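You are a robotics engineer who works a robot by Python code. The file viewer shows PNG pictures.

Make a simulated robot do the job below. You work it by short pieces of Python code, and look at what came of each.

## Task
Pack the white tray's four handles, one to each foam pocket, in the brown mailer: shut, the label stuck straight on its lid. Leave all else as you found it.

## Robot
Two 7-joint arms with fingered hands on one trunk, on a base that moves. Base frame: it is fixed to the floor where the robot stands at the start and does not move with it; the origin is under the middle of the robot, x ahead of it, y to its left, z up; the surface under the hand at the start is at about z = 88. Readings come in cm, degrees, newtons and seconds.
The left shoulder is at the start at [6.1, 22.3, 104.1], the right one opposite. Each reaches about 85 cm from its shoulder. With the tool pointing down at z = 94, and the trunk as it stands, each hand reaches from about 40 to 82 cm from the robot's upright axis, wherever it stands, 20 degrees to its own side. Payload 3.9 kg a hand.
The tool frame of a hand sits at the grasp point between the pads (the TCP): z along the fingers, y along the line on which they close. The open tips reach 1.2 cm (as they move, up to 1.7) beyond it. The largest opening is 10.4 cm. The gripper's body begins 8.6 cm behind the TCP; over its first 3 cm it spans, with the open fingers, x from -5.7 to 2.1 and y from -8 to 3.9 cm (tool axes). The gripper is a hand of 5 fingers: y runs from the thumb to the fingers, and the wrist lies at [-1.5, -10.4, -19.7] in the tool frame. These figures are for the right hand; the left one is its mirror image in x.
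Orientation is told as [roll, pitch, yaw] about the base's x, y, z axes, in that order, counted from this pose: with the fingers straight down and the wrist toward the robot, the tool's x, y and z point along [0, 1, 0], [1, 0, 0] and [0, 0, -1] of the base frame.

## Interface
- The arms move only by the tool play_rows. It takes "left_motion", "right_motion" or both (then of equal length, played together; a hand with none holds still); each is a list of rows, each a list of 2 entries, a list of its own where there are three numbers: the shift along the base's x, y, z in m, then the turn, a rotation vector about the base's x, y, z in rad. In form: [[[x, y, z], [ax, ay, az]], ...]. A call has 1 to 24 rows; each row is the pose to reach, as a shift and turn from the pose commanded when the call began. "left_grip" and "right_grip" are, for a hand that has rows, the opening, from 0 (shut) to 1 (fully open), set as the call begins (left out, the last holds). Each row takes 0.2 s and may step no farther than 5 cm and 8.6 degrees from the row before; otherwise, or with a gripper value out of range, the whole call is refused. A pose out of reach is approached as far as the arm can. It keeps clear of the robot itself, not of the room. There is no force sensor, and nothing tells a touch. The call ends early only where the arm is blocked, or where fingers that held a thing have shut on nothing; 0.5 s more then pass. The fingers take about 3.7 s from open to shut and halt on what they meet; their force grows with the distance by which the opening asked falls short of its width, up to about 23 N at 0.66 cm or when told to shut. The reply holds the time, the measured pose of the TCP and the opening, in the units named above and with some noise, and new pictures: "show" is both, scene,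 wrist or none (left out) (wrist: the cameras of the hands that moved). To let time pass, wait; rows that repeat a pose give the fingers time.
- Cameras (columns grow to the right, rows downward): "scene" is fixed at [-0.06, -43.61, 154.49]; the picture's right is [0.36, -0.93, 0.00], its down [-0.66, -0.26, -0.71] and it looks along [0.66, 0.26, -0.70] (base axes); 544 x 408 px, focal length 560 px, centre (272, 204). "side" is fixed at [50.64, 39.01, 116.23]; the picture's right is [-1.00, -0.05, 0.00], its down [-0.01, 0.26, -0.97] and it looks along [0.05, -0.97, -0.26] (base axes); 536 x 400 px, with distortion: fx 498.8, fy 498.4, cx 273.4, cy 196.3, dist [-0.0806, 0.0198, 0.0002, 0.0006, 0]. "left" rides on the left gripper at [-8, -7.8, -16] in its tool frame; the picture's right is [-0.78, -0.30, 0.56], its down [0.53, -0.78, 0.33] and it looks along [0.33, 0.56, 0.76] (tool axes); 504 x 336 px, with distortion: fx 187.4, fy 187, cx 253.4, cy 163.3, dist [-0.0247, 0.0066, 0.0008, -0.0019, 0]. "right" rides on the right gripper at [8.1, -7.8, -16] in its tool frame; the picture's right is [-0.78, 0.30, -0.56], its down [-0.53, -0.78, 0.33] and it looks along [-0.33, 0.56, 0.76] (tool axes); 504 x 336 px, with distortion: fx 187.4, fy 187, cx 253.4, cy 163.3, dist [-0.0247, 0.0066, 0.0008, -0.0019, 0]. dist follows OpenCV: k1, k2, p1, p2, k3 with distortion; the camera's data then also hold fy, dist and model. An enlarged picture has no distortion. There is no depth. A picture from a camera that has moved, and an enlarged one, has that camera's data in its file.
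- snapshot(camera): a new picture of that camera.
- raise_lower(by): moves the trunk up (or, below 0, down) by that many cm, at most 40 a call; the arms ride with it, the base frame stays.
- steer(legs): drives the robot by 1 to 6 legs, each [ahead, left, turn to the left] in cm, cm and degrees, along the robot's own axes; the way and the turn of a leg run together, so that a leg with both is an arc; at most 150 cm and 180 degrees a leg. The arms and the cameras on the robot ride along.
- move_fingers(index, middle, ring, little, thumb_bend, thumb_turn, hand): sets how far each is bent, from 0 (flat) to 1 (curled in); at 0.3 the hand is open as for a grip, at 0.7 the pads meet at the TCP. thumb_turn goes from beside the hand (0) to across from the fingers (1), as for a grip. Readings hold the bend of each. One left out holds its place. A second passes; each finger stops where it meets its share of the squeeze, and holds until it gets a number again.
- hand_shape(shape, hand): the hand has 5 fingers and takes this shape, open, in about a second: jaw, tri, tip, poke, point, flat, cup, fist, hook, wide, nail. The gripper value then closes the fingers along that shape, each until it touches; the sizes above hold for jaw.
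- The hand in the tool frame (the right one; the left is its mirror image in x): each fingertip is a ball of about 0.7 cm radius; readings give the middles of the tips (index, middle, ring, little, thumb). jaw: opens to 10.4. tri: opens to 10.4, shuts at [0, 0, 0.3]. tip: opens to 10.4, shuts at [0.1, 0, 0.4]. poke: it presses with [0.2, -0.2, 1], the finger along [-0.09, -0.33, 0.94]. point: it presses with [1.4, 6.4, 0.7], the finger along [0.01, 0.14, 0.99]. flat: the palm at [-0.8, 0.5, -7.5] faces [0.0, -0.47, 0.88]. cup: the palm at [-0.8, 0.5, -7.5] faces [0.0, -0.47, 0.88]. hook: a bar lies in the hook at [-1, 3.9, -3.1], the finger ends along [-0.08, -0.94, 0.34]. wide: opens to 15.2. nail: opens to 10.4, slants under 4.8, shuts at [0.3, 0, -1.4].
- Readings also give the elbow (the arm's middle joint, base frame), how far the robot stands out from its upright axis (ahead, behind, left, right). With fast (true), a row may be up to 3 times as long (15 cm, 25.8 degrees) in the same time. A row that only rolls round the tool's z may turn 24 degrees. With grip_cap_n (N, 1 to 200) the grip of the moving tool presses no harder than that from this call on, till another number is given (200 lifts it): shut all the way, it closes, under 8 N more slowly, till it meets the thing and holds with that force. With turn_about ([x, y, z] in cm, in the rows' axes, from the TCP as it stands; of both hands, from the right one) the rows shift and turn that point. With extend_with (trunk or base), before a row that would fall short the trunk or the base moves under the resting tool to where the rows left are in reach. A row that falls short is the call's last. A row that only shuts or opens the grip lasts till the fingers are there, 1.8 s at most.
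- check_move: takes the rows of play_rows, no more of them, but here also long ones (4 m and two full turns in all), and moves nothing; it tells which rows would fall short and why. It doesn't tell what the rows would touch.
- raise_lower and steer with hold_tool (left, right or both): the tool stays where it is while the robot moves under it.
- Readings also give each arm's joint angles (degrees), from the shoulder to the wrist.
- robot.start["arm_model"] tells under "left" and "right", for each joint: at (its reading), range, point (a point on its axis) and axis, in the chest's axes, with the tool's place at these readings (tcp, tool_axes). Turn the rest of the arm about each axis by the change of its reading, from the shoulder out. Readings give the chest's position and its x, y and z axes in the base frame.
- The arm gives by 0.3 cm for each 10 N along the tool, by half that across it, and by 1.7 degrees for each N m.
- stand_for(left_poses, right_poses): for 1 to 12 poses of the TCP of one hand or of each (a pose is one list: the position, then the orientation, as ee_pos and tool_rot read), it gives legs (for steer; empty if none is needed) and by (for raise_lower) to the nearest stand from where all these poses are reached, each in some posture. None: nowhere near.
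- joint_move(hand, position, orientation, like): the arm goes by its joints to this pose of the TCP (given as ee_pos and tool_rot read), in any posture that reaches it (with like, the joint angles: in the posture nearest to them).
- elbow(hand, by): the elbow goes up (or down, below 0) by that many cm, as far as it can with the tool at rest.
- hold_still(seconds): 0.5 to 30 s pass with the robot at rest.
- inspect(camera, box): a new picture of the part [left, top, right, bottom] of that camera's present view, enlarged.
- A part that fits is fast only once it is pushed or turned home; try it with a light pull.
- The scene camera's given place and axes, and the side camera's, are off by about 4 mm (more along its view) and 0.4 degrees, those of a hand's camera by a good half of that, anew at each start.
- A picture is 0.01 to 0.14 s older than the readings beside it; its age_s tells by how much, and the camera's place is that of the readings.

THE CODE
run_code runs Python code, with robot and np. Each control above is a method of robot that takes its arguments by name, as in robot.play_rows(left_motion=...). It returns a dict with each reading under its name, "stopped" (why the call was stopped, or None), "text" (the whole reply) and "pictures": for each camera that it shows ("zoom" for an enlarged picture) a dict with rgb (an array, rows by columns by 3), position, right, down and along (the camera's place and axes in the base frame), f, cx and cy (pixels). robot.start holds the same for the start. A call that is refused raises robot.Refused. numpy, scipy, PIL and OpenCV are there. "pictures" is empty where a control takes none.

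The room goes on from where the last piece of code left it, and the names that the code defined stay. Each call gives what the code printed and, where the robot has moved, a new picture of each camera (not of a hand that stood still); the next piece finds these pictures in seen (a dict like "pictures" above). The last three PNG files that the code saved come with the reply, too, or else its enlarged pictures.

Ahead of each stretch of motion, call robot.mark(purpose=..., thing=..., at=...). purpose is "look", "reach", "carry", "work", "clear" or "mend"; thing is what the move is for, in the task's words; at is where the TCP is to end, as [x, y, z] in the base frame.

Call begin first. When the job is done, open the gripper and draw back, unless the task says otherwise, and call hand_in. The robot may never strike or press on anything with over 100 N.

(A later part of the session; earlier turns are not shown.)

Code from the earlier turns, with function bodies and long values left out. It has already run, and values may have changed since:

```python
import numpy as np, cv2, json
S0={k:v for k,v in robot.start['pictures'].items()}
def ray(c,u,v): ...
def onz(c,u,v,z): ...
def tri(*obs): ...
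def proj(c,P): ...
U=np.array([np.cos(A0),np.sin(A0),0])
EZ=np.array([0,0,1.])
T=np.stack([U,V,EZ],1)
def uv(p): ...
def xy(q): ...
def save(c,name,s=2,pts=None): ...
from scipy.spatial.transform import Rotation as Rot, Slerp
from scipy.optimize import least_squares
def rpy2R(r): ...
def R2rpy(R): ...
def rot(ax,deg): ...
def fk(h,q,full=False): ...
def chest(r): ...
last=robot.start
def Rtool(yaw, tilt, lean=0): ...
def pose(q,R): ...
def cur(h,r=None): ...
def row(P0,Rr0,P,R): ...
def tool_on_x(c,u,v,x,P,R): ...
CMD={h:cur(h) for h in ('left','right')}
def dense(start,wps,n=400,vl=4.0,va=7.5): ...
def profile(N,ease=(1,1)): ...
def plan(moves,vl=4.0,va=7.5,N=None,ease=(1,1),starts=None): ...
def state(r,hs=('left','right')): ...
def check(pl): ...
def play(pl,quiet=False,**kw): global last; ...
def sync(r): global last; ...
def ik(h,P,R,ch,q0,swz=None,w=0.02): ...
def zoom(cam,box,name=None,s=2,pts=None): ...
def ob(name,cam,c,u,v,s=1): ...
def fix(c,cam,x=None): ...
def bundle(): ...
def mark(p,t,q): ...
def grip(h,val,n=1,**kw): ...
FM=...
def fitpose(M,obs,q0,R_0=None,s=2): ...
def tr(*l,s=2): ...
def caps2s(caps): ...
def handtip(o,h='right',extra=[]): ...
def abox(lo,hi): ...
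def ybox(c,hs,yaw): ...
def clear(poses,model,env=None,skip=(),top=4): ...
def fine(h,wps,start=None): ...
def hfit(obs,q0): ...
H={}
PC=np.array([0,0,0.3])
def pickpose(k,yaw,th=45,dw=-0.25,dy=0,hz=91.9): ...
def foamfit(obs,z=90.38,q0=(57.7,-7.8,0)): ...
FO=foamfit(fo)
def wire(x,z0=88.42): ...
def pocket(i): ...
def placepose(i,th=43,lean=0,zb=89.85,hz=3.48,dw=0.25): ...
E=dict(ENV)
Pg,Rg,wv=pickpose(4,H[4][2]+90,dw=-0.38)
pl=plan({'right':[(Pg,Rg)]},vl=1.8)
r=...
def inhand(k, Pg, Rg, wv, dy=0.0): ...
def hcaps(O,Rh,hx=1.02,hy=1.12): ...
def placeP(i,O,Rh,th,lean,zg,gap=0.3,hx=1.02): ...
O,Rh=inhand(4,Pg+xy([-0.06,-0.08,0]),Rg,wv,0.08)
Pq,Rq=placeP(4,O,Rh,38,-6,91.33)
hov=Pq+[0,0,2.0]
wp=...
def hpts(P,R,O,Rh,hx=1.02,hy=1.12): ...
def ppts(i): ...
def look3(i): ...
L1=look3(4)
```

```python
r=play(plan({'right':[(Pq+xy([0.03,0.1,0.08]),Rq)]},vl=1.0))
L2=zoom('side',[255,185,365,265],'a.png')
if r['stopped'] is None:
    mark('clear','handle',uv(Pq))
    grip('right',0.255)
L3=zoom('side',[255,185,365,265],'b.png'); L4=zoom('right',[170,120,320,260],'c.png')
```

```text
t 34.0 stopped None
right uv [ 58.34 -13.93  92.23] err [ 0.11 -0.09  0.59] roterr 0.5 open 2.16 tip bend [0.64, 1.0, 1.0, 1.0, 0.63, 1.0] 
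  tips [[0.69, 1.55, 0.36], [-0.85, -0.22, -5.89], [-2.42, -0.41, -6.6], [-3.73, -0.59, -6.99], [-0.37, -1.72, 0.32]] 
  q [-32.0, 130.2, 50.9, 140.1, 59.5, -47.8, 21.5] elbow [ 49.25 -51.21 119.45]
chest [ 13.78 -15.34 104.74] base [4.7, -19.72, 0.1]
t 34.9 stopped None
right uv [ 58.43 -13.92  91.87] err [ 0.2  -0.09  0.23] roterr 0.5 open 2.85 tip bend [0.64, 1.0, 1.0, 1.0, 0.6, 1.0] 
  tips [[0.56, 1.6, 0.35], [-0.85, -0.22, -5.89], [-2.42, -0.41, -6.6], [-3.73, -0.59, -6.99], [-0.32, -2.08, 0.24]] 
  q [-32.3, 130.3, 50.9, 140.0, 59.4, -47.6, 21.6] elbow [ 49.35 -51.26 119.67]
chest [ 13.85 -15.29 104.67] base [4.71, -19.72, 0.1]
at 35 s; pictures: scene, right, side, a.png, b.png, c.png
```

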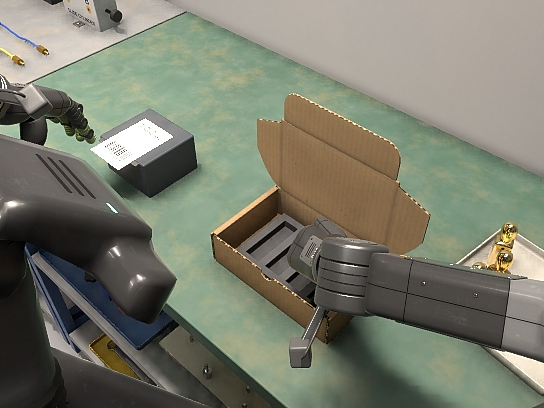

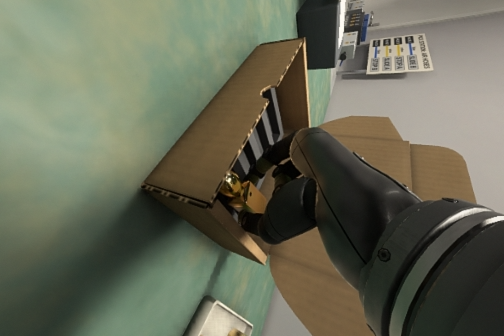

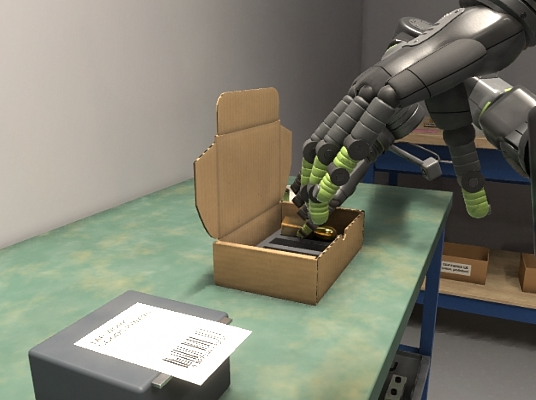

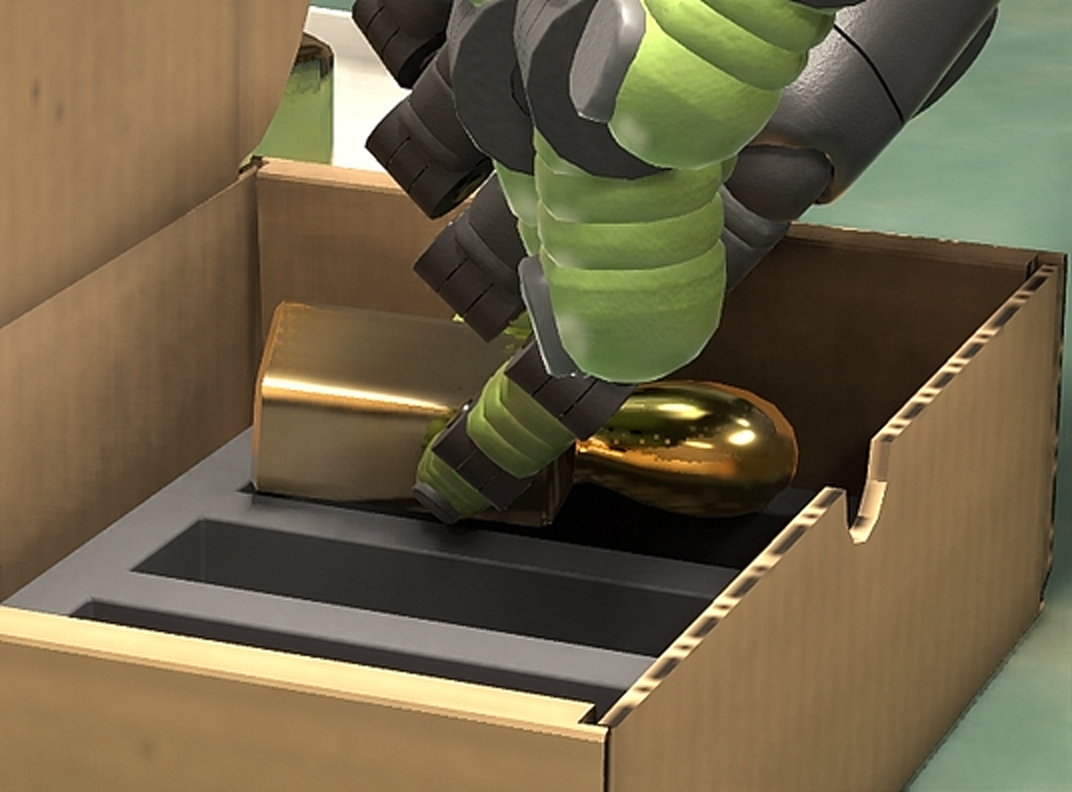

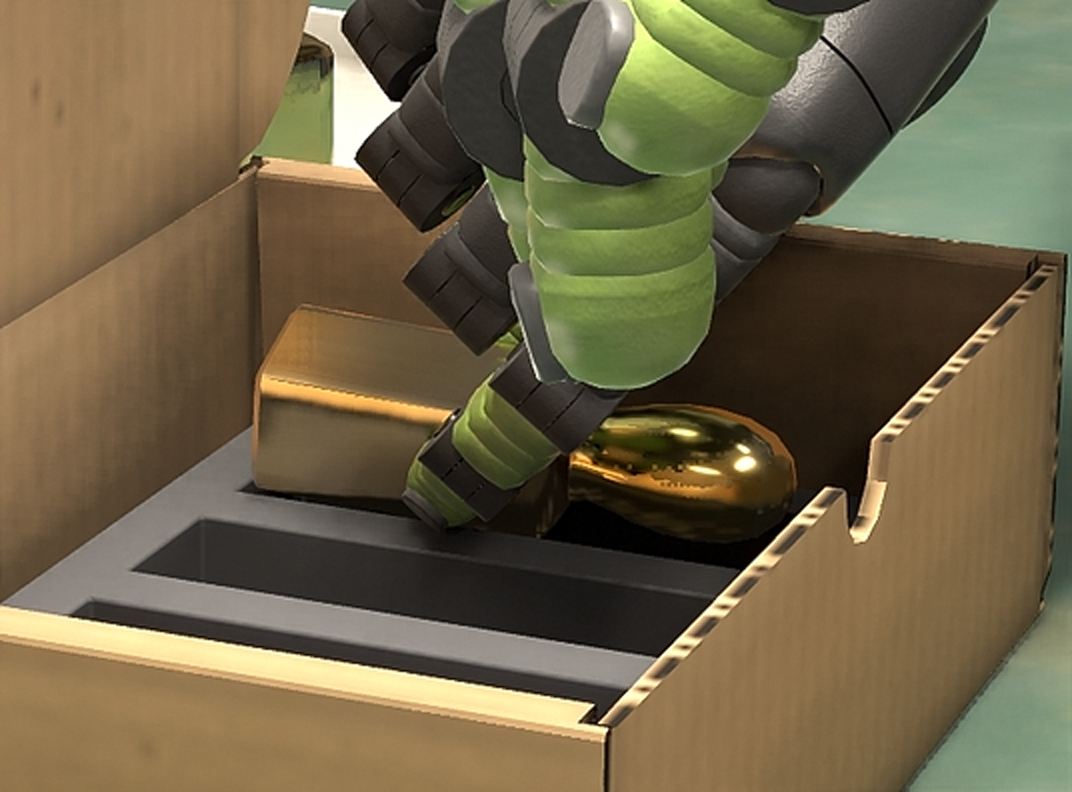

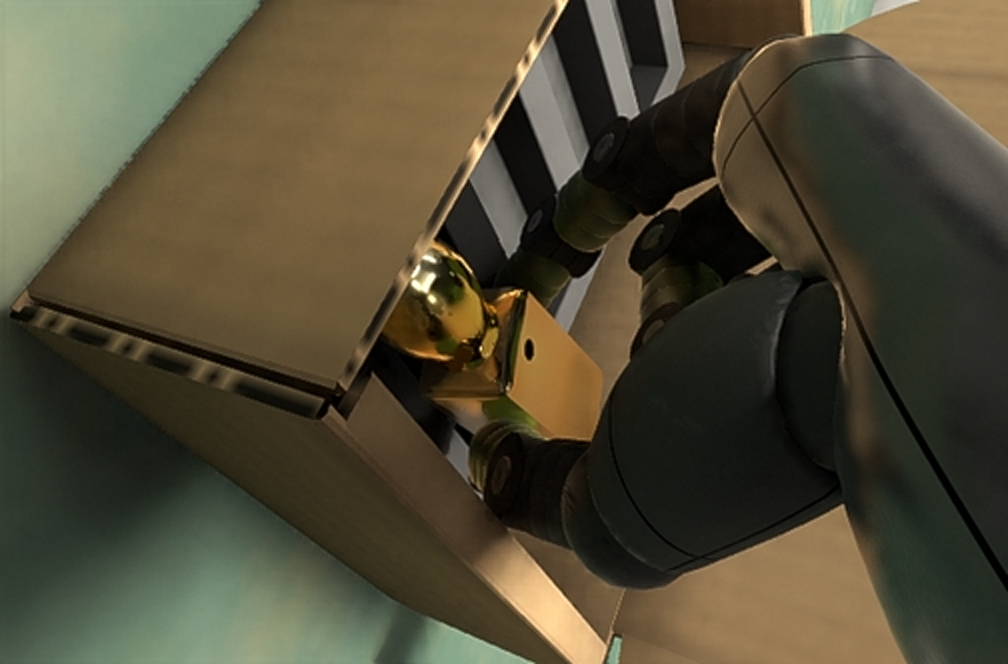

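```python
hx,hy=1.02,1.12
# local frame: x along u (base at 0, knob negative), y left, z up
Ph,Rhw=fitpose({},[('side',L3,[0,hy,hx],254,372),('side',L3,[0,-hy,hx],299,303),('side',L3,[0,hy,-hx],251,490),('side',L3,[-4.6,hy,-hx],541,542),('side',L3,[-7.3,0,0],729,472),('right',L4,[-4.6,hy,hx],528,290),('right',L4,[-4.6,-hy,hx],509,397),('right',L4,[-4.6,-hy,-hx],426,399),('right',L4,[0,hy,hx],604,374),('right',L4,[-7.3,0,0],435,293),('right',L4,[-4.08,0,hx],529,349)],[61.7,-14,91.3])
for nm,m in dict(baseBL=[0,hy,-hx],baseBR=[0,-hy,-hx],shBL=[-4.6,hy,-hx],shBR=[-4.6,-hy,-hx],tip=[-8.4,0,0]).items(): print(nm,uv(Ph+Rhw@m))
print([uv(p) for p in ppts(4)])
P,R=cur('right'); tp=np.array(last['right_fingertips']); print('index',uv(P+R@tp[0]),'thumb',uv(P+R@tp[4]))
Ph,Rhw=fitpose({},[('side',L1[2],[0,hy,hx],293,387),('side',L1[2],[0,-hy,hx],353,345),('side',L1[2],[0,hy,-hx],312,507),('side',L1[2],[-4.6,hy,-hx],572,516),('side',L1[2],[-7.3,0,0],752,433),('right',L1[0],[-4.6,hy,hx],551,244),('right',L1[0],[-4.6,-hy,hx],497,353),('right',L1[0],[-4.6,-hy,-hx],386,326),('right',L1[0],[-7.3,0,0],444,193),('right',L1[0],[-4.08,0,hx],531,312)],[61.7,-14,93])
for nm,m in dict(baseBL=[0,hy,-hx],baseBR=[0,-hy,-hx],shBL=[-4.6,hy,-hx],shBR=[-4.6,-hy,-hx],tip=[-8.4,0,0]).items(): print(nm,uv(Ph+Rhw@m))
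def bright(c,name,g=0.5,s=2):
    d=dict(c); d['rgb']=(255*(c['rgb']/255.)**g).astype(np.uint8); save(d,name,s)
L5=zoom('right',[200,165,300,250]); bright(L5,'a.png')
L6=zoom('scene',[290,240,400,340]); bright(L6,'b.png',0.7)
```

```text
fit [ 61.81 -13.61  91.68 -12.98  -4.48   6.9 ] rms px 3.33
baseBL [ 61.78 -12.75  90.44]
baseBR [ 62.03 -14.92  90.95]
shBL [ 57.23 -13.34  90.14]
shBR [ 57.47 -15.5   90.65]
tip [ 53.5  -14.68  91.15]
[array([ 53.28, -12.56,  90.38]), array([ 61.98, -12.71,  90.38]), array([ 61.94, -15.43,  90.38]), array([ 53.24, -15.28,  90.38])]
index [ 58.22 -12.39  91.09] thumb [ 58.81 -16.    92.09]
fit [ 61.79 -14.09  92.44  -3.64   8.42  -2.74] rms px 2.38
baseBL [ 61.69 -13.04  91.36]
baseBR [ 61.59 -15.27  91.51]
shBL [ 57.14 -12.8   92.02]
shBR [ 57.05 -15.03  92.17]
tip [ 53.49 -13.65  93.66]
at 35 s; pictures: a.png, b.png
```

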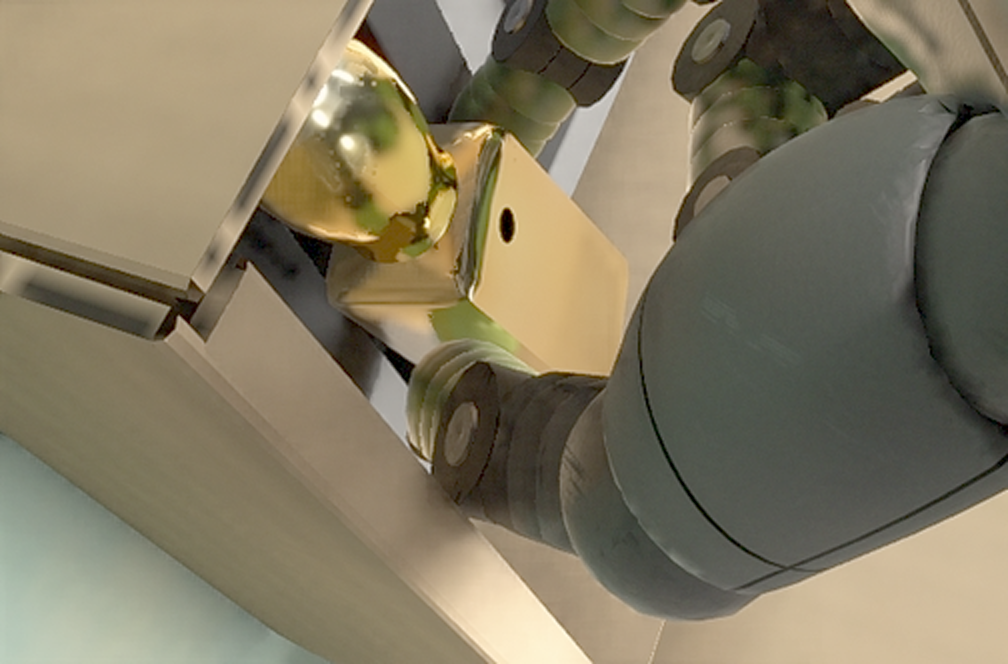

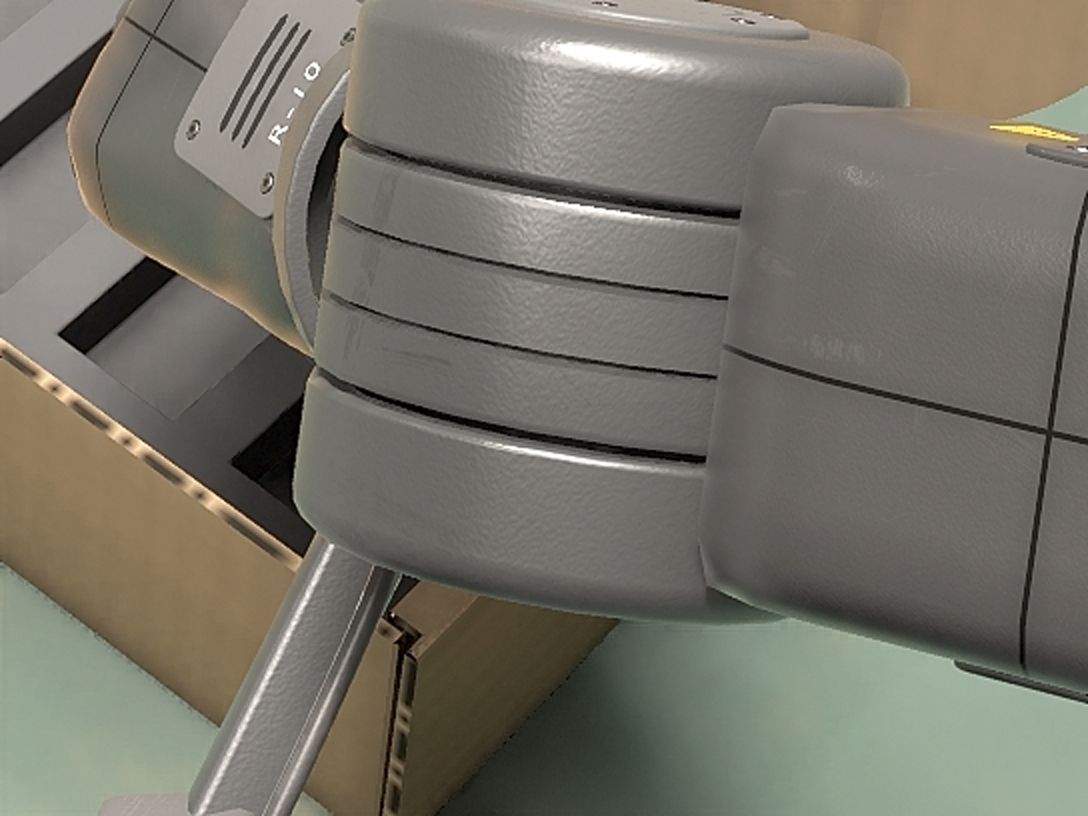

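```python
mark('mend','handle',uv(Pq))
r=grip('right',0.0,grip_cap_n=8)
if r['stopped'] is None:
    play(plan({'right':[(CMD['right'][0]+[0,0,0.95],Rq)]},vl=0.6))
def look2():
    P,R=CMD['right']; out=[]
    z=zoom('right',[190,135,310,235]); bright(z,'a.png',0.6); out.append(z)
    m=proj(S0['side'],P)[0]; z=zoom('side',[m[0]-42,m[1]-25,m[0]+48,m[1]+40]); bright(z,'b.png',0.7); out.append(z)
    return out
L7=look2()
```

```text
t 35.6 stopped None
right uv [ 58.47 -13.84  91.64] err [ 0.24 -0.01 -0.  ] roterr 0.4 open 2.55 tip bend [0.61, 0.97, 0.99, 1.0, 0.61, 1.0] 
  tips [[0.05, 1.91, 0.47], [-0.91, -0.42, -5.32], [-2.53, -0.74, -6.11], [-3.65, -0.72, -6.7], [-0.12, -1.83, 0.25]] 
  q [-32.4, 130.4, 50.8, 140.0, 59.5, -47.6, 21.6] elbow [ 49.19 -51.08 119.42]
chest [ 13.88 -15.26 104.66] base [4.71, -19.71, 0.1]
t 36.6 stopped None
right uv [ 58.32 -13.84  92.63] err [ 0.09 -0.    0.04] roterr 0.4 open 2.51 tip bend [0.64, 0.98, 1.0, 1.0, 0.62, 1.0] 
  tips [[0.09, 1.58, 0.29], [-0.95, -0.32, -5.46], [-2.53, -0.52, -6.16], [-3.62, -0.76, -6.82], [0.0, -1.23, 0.09]] 
  q [-30.5, 130.4, 51.1, 139.8, 62.4, -47.5, 20.3] elbow [ 49.03 -51.06 120.14]
chest [ 13.88 -15.27 104.67] base [4.71, -19.72, 0.1]
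at 37 s; pictures: scene, right, side, a.png, b.png
```

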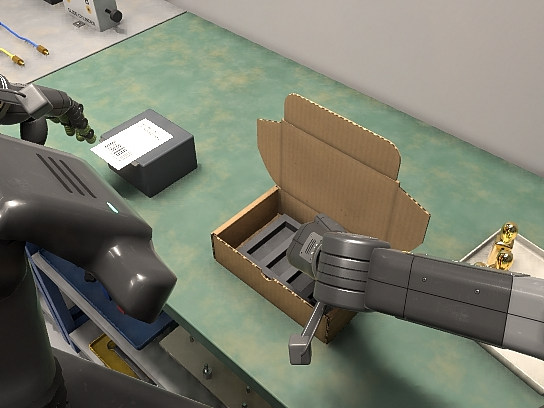

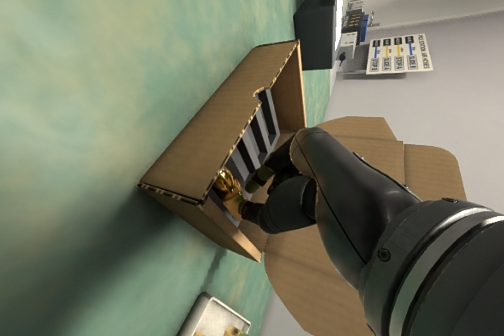

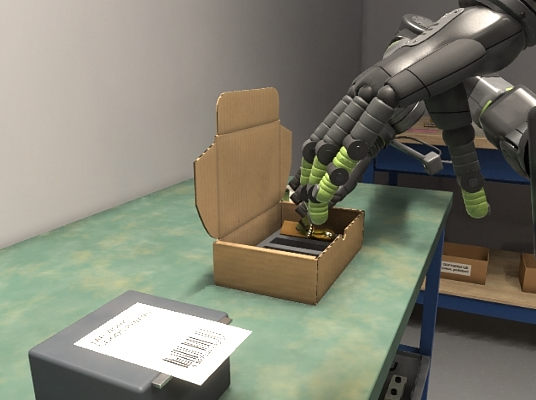

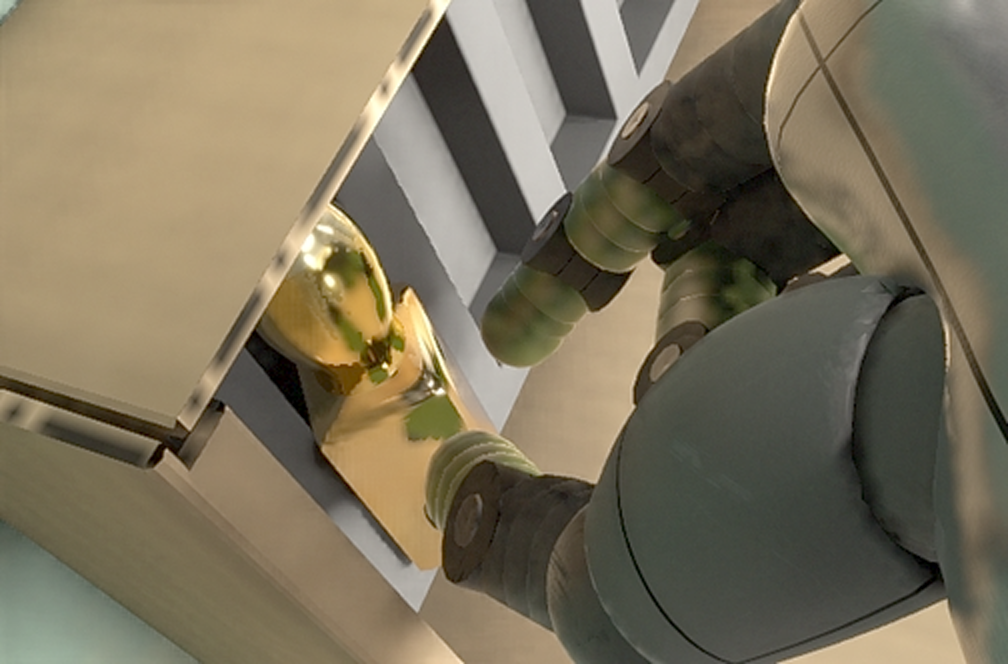

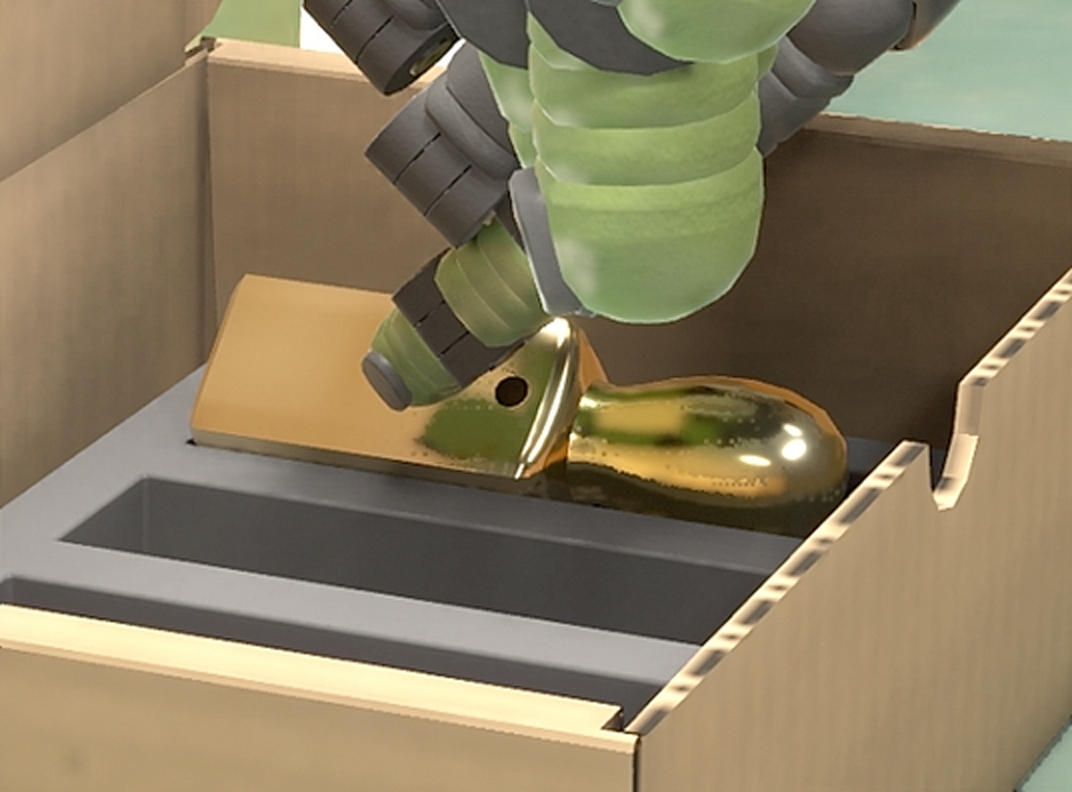

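```python
L8=look2()
def fith(obs,x0,dims=None):
    def f(x):
        p=xy(x[:3]); R=T@Rot.from_euler('xyz',x[3:6],degrees=True).as_matrix(); hy_,hx_,hb,hk=x[6:]
        e=[(x[6:]-[1.12,1.02,4.6,7.3])/0.05]
        for cam,c,m,u,v in obs:
            l={'b':0,'s':-hb,'k':-hk,'h':-4.08}[m[0]]
            e.append(proj(fix(c,cam),p+R@[l,m[1]*hy_,m[2]*hx_])[0]-np.array([u,v])/2)
        return np.concatenate(e)
    r=least_squares(f,np.r_[x0,1.12,1.02,4.6,7.3]); x=r.x; print(x,'rms',np.sqrt(np.mean(r.fun**2)).round(2))
    R=Rot.from_euler('xyz',x[3:6],degrees=True).as_matrix()
    for l in (0,-x[8]): print([ (x[:3]+R@[l,a*x[6],b*x[7]]).round(2).tolist() for a,b in ((1,1),(-1,1),(-1,-1),(1,-1))])
    print('knob',x[:3]+R@[-x[9],0,0],'tip',x[:3]+R@[-8.4,0,0]); return x
x=fith([('side',L7[1],('b',-1,1),242,272),('side',L7[1],('b',1,1),190,428),('side',L7[1],('s',1,1),519,480),('side',L7[1],('s',-1,1),563,316),('side',L7[1],('h',0,1),511,391),('side',L7[1],('k',0,0),770,457),('right',L7[0],('s',1,1),410,286),('right',L7[0],('s',-1,1),448,396),('right',L7[0],('s',-1,-1),321,446),('right',L7[0],('b',-1,-1),420,572),('right',L7[0],('k',0,0),322,285)],[61.8,-14,90.6,-45,0,0])
```

```text
[ 61.92 -14.23  90.62 -43.87   1.47  -0.69   1.16   1.02   4.59   7.22] rms 3.05
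[[61.94, -12.69, 90.55], [61.96, -14.37, 92.16], [61.91, -15.78, 90.69], [61.89, -14.1, 89.08]]
[[57.36, -12.63, 90.66], [57.38, -14.31, 92.28], [57.32, -15.72, 90.81], [57.3, -14.05, 89.2]]
knob [ 54.7  -14.15  90.8 ] tip [ 53.53 -14.13  90.83]
at 37 s; pictures: a.png, b.png
```

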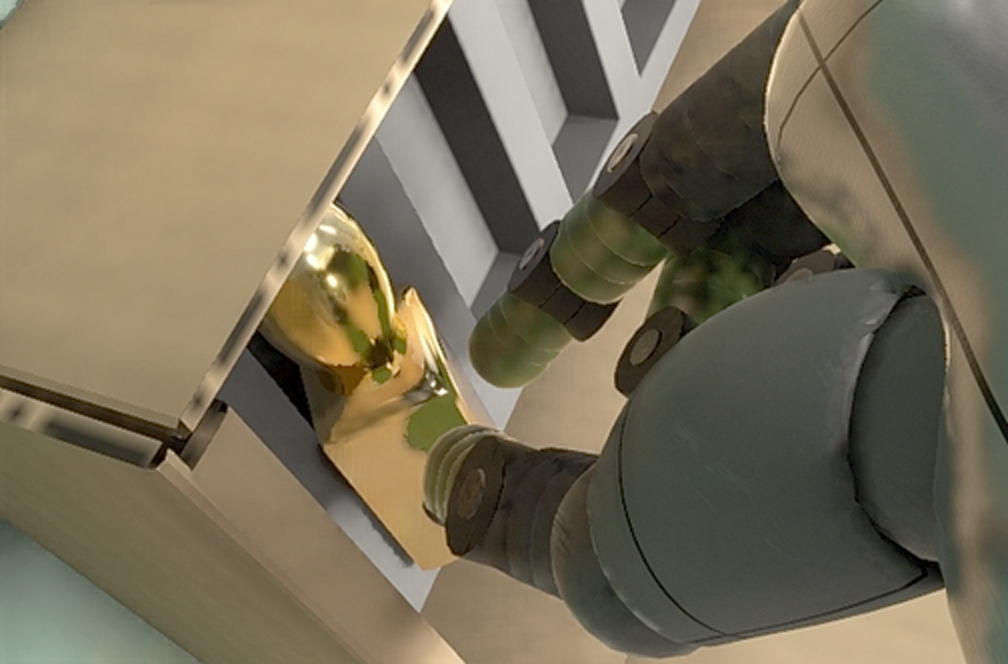

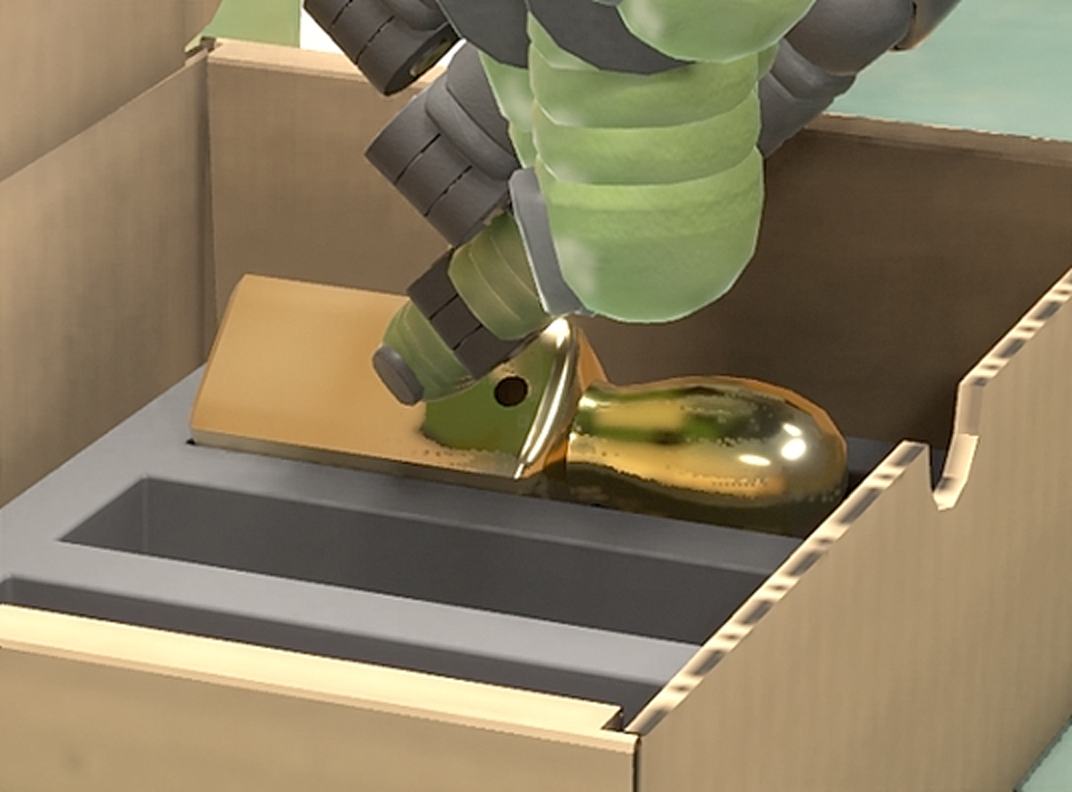

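```python
def tipsnow(h):
    r=robot.check_move(**{h+'_motion':[[[0,0,0],[0,0,0]]]}); return uv(r[h+' fingertips at the last pose, as now bent (base frame)'])
print(tipsnow('right')[[0,4]])
Rk=rot(U,-6)@Rtool(89,18)
g=xy([54.75,-14.02,91.36]); Pk=g-Rk@PC
E2=dict(E); E2['body']=(np.array([59.6,-14.2,90.68]),np.array([2.3,1.16,1.02]),rot([1,0,0],-44))
wp=[(xy([56.3,-13.95,93.1]),rot(U,-6)@Rtool(89,26)),(Pk+[0,0,0.9],Rk),(Pk,Rk)]
clear(fine('right',wp),handtip(2.6),E2,top=5)
kc=xy([54.75,-14.15,90.8])
roll=[(kc+[0,0,1.08*min(1,s*1.15)]+rot(U,-35*s)@(Pk-kc),rot(U,-35*s)@Rk) for s in np.linspace(0.15,1,7)]
clear(roll,handtip(1.8),E,top=4); clear(roll[-1:],handtip(2.7),E,top=4)
pl=plan({'right':wp},vl=1.2,va=5); check({'right':pl['right']+roll})
```

```text
[[ 58.48 -12.86  92.  ]
 [ 58.47 -15.01  92.5 ]]
[('foam', (0.03, 'itip', 99)), ('rwall', (0.14, 'tprox', 99)), ('body', (0.63, 'ttip', 0)), ('front', (1.87, 'iprox', 99)), ('table', (2.31, 'itip', 99))]
[('foam', (0.11, 'itip', 0)), ('rwall', (0.71, 'tprox', 0)), ('front', (0.81, 'iprox', 6)), ('table', (2.39, 'itip', 0))]
[('foam', (-0.15, 'itip', 0)), ('front', (0.79, 'iprox', 0)), ('rwall', (1.95, 'ttip', 0)), ('table', (2.13, 'itip', 0))]
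14 rows: right hand would fall short: row 14 (row 14: joint 2 at its end (1 is at the shoulder); short by 0.1 cm and 4.0 degrees; another posture of the arm reaches the last pose; with extend_with the robot looks for a place from which the rows are in reach)
at 37 s; pictures: scene, side
```

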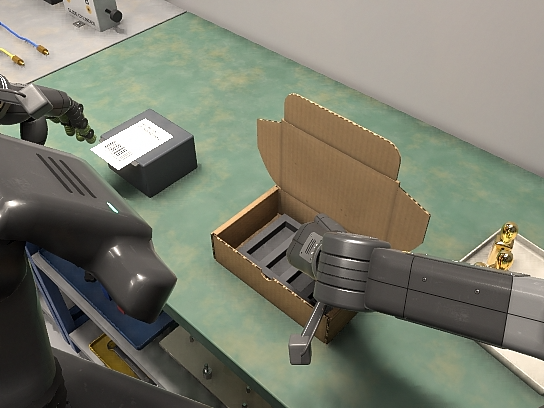

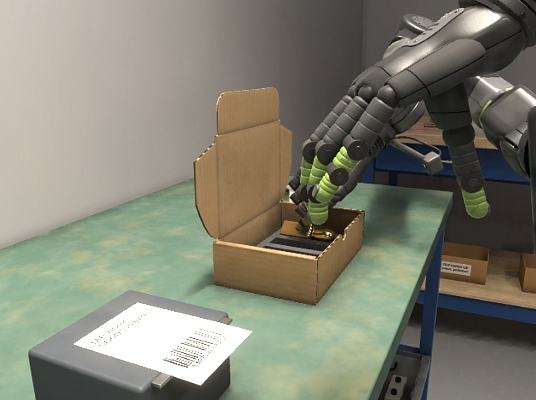

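```python
Rk=rot(U,-6)@Rtool(89,14); Pk=xy([54.7,-14.02,91.38])-Rk@PC
wp=[(xy([56.3,-13.95,93.1]),rot(U,-6)@Rtool(89,24)),(Pk+[0,0,0.9],Rk),(Pk,Rk)]
mark('mend','handle',uv(Pk))
r=play(plan({'right':wp},vl=1.2,va=5),right_grip=0.25,grip_cap_n=10)
L8=look2()
```

```text
t 39.0 stopped None
right uv [ 54.72 -13.95  91.81] err [0.09 0.04 0.14] roterr 0.1 open 2.56 tip bend [0.6, 0.93, 0.95, 0.96, 0.61, 1.0] 
  tips [[0.0, 1.91, 0.44], [-0.95, -0.41, -4.68], [-2.49, -0.81, -5.53], [-3.76, -0.82, -6.17], [0.02, -2.1, 0.33]] 
  q [-31.1, 128.9, 52.8, 131.8, 97.7, -43.9, 3.5] elbow [ 48.72 -51.86 119.62]
chest [ 13.89 -15.26 104.66] base [4.71, -19.72, 0.1]
at 39 s; pictures: scene, right, side, a.png, b.png
```

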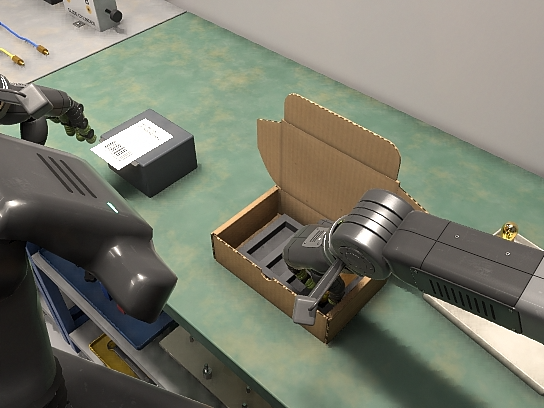

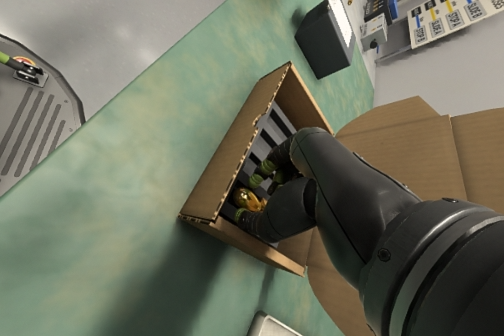

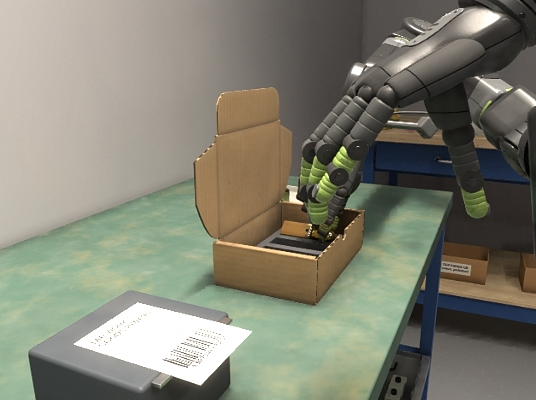

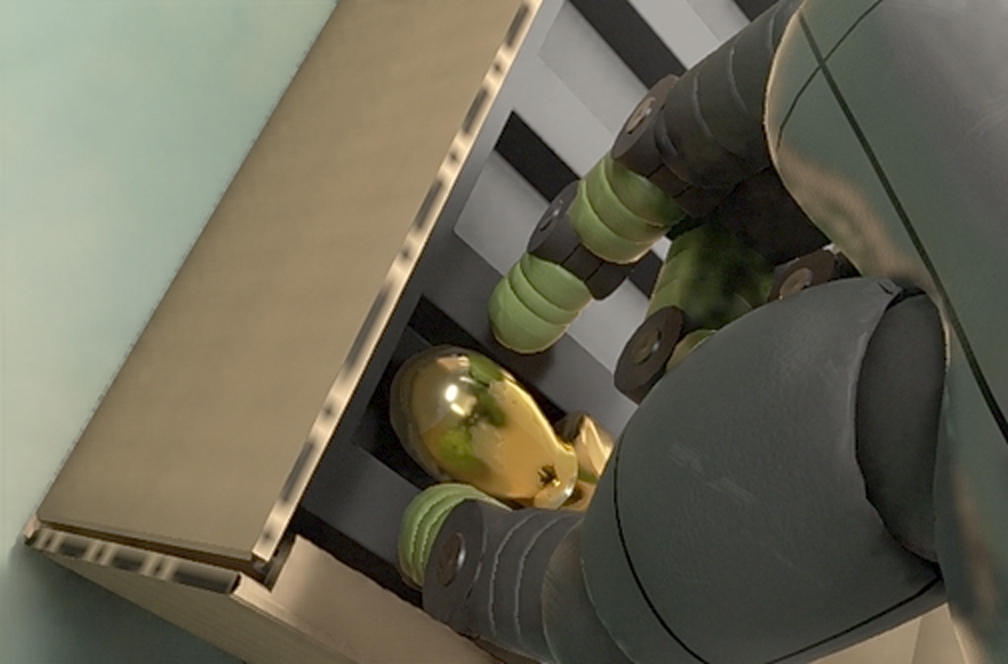

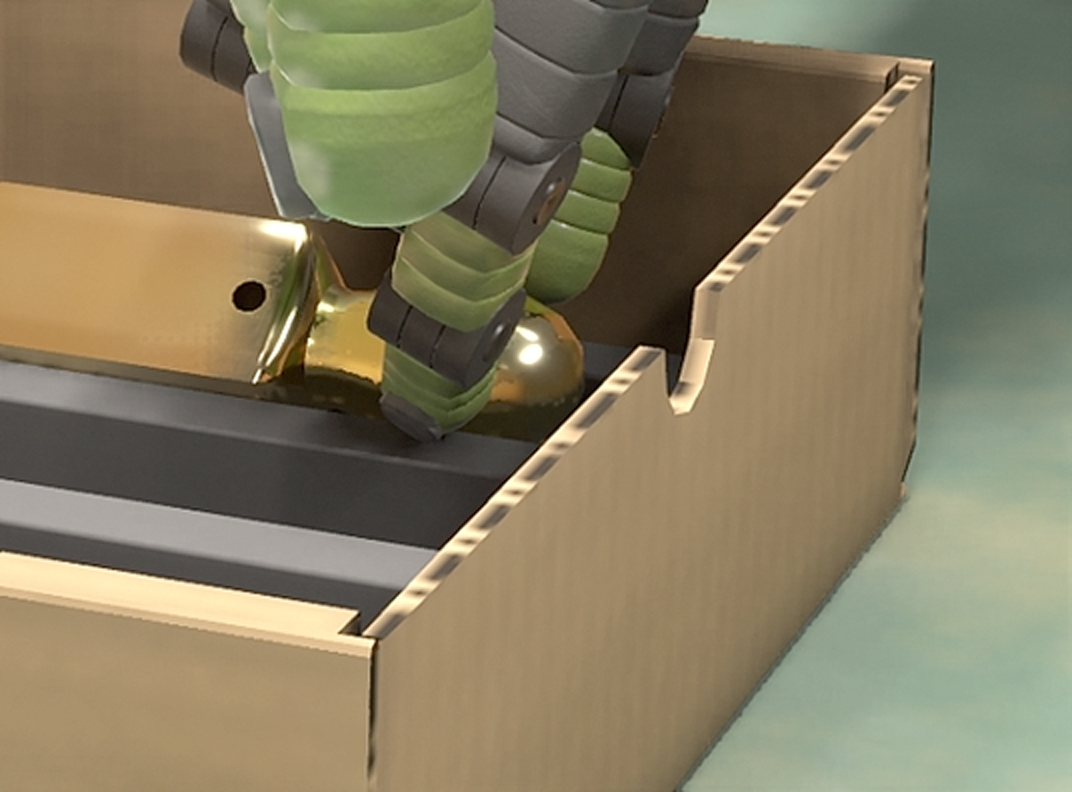

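```python
r=play({'right':[(Pk+xy([0.03,-0.08,-0.1]),Rk)]*3},right_grip=0.0,grip_cap_n=10)
tp=tipsnow('right'); d=np.linalg.norm(tp[0]-tp[4]); print(tp[[0,4]],d)
z=zoom('side',[270,200,360,265]); bright(z,'c.png',0.7)
if r['stopped'] is None and 2.7<d<3.5:
    Pk=CMD['right'][0]
    roll=[(kc+[0,0,0.98*min(1,s*1.2)]+rot(U,-31*s)@(Pk-kc),rot(U,-31*s)@Rk) for s in np.linspace(0.12,1,8)]
    if check({'right':roll}): play({'right':roll})
L9=look2()
```

```text
t 40.0 stopped None
right uv [ 54.74 -13.98  91.84] err [0.09 0.09 0.27] roterr 0.1 open 0.91 tip bend [0.64, 0.93, 0.95, 0.96, 0.66, 1.0] 
  tips [[-0.03, 1.27, 0.55], [-0.95, -0.41, -4.68], [-2.49, -0.81, -5.53], [-3.76, -0.82, -6.17], [0.0, -1.39, 0.28]] 
  q [-31.1, 128.7, 52.8, 131.8, 97.7, -43.9, 3.4] elbow [ 49.03 -52.02 119.72]
chest [ 13.86 -15.24 104.66] base [4.71, -19.71, 0.1]
[[ 54.84 -12.9   90.9 ]
 [ 54.7  -15.53  91.4 ]] 2.6870057685088744
at 40 s; pictures: scene, right, side, c.png, a.png, b.png
```

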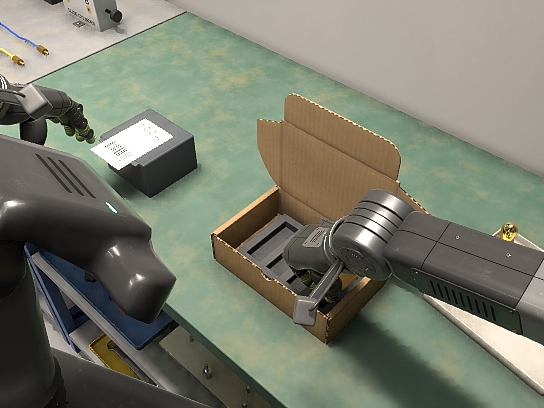

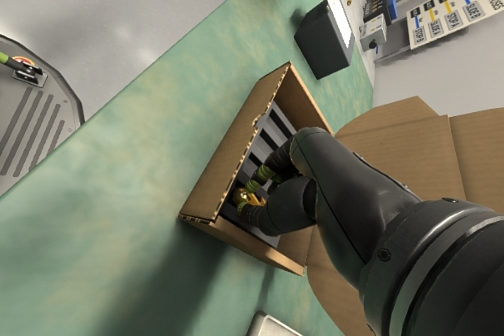

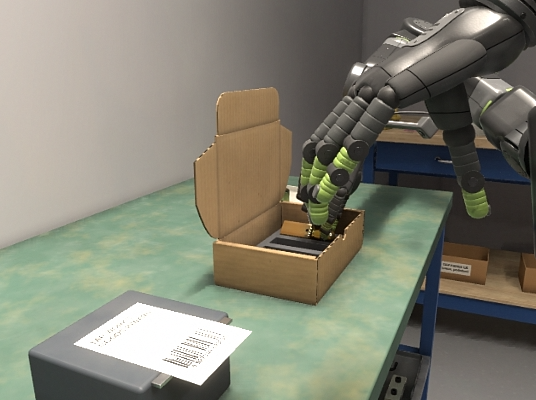

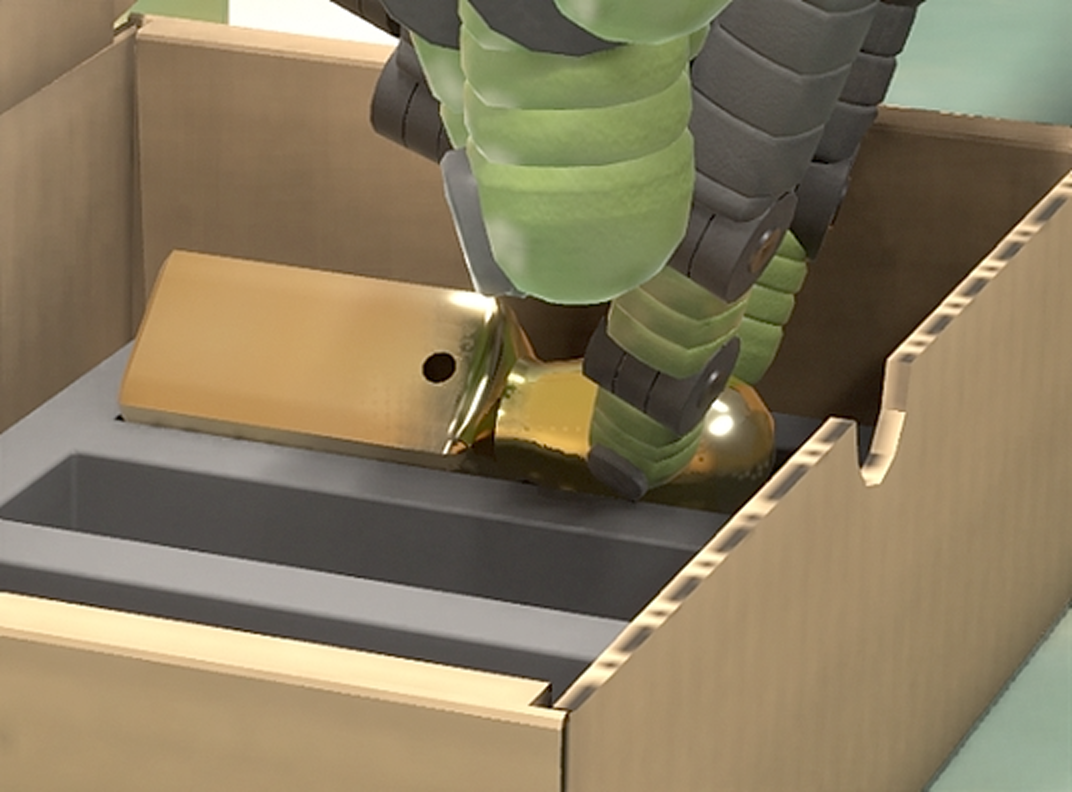

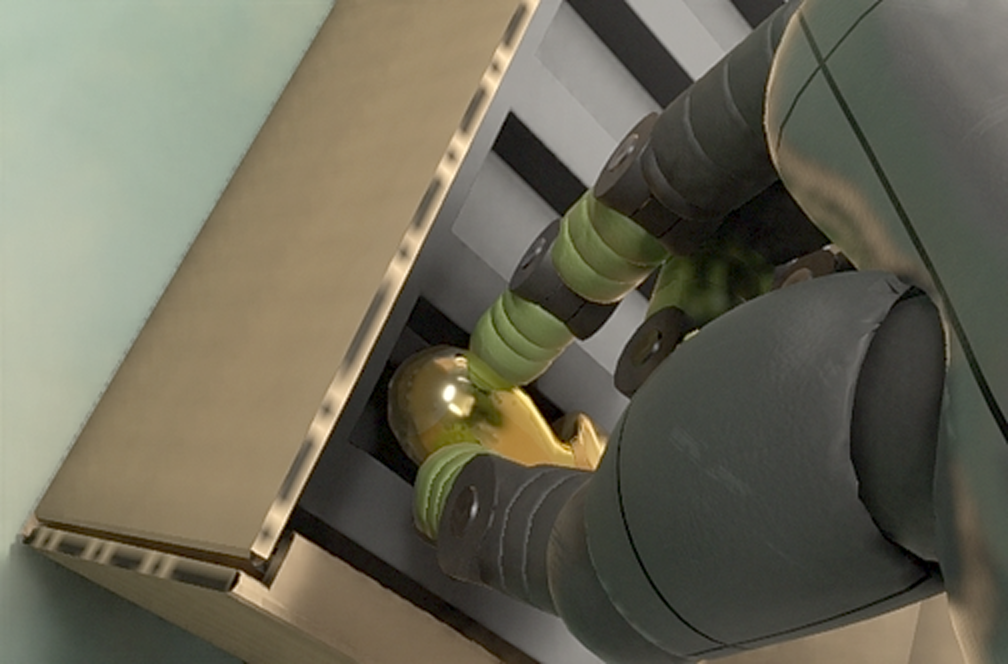

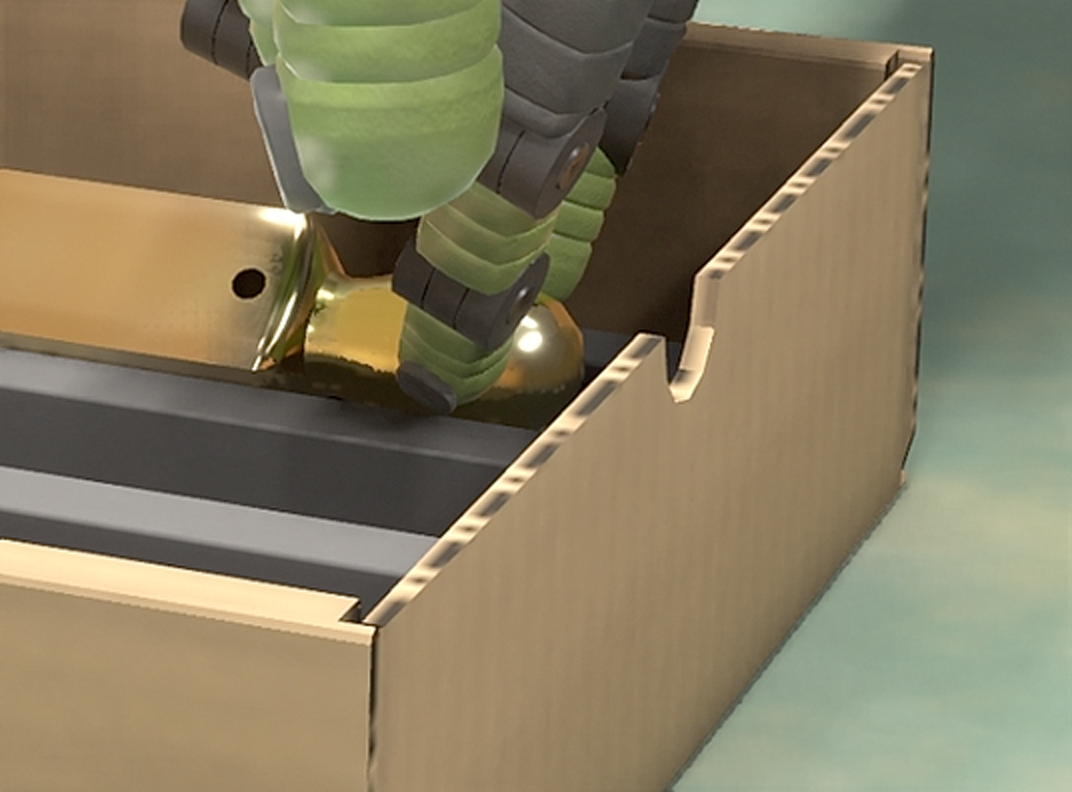

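```python
Pk=CMD['right'][0]
roll=[(kc+[0,0,0.72*s]+rot(U,-31*s)@(Pk-kc),rot(U,-31*s)@Rk) for s in np.linspace(0.12,1,8)]
if check({'right':roll}): play({'right':roll})
z=zoom('right',[190,135,310,235]); bright(z,'a.png',0.6); L9=[z]
z=zoom('side',[270,200,360,265]); bright(z,'b.png',0.7); L9.append(z)
```

```text
8 rows: every row is in reach
time_s: 42.2
left_ee_pos: [42.98, 3.04, 106.04]
left_tool_rot: [0.0, -0.1, 0.1]
left_opening: 10.39
left_shape: jaw
left_bend: [0.3, 0.3, 0.3, 0.3, 0.3, 0.97]
left_fingertips: [[-0.55, 5.77, 0.27], [1.11, 5.91, 0.38], [2.76, 6.01, 0.02], [4.25, 5.71, -1.91], [-0.02, -5.9, 0.16]]
left_joint angles: [127.8, 61.5, -68.9, 129.6, 94.5, -102.7, 67.7]
left_elbow: [26.35, 30.91, 112.51]
right_ee_pos: [45.83, -32.81, 92.23]
right_tool_rot: [-15.0, 37.0, 67.0]
right_opening: 0.05
right_shape: tip
right_bend: [0.66, 0.93, 0.95, 0.96, 0.7, 1.0]
right_fingertips: [[0.11, 1.03, 0.45], [-0.83, -0.35, -4.64], [-2.46, -0.7, -5.64], [-3.76, -0.82, -6.17], [0.03, -0.35, 0.31]]
right_joint angles: [-53.8, 146.6, 80.2, 116.9, 99.4, -86.6, 5.5]
right_elbow: [36.81, -58.17, 116.05]
right joints allow a turn about the tool's z of: [10.0, -10.0]
trunk travel left (down, up): [-16.6, 22.5]
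robot x, y, heading: [4.71, -19.72, 0.1]
stands out: [47.4, 42.7, 57.2, 45.2]
chest position: [7.38, -19.02, 104.69]
chest axes: [[0.9835, -0.0002, -0.1807], [0.0, 1.0, -0.0009], [0.1807, 0.0008, 0.9835]]
stopped in row 8 (right hand): the held thing left the tool; the commanded pose is now the measured one
at 42 s; pictures: scene, right, side, a.png, b.png
```

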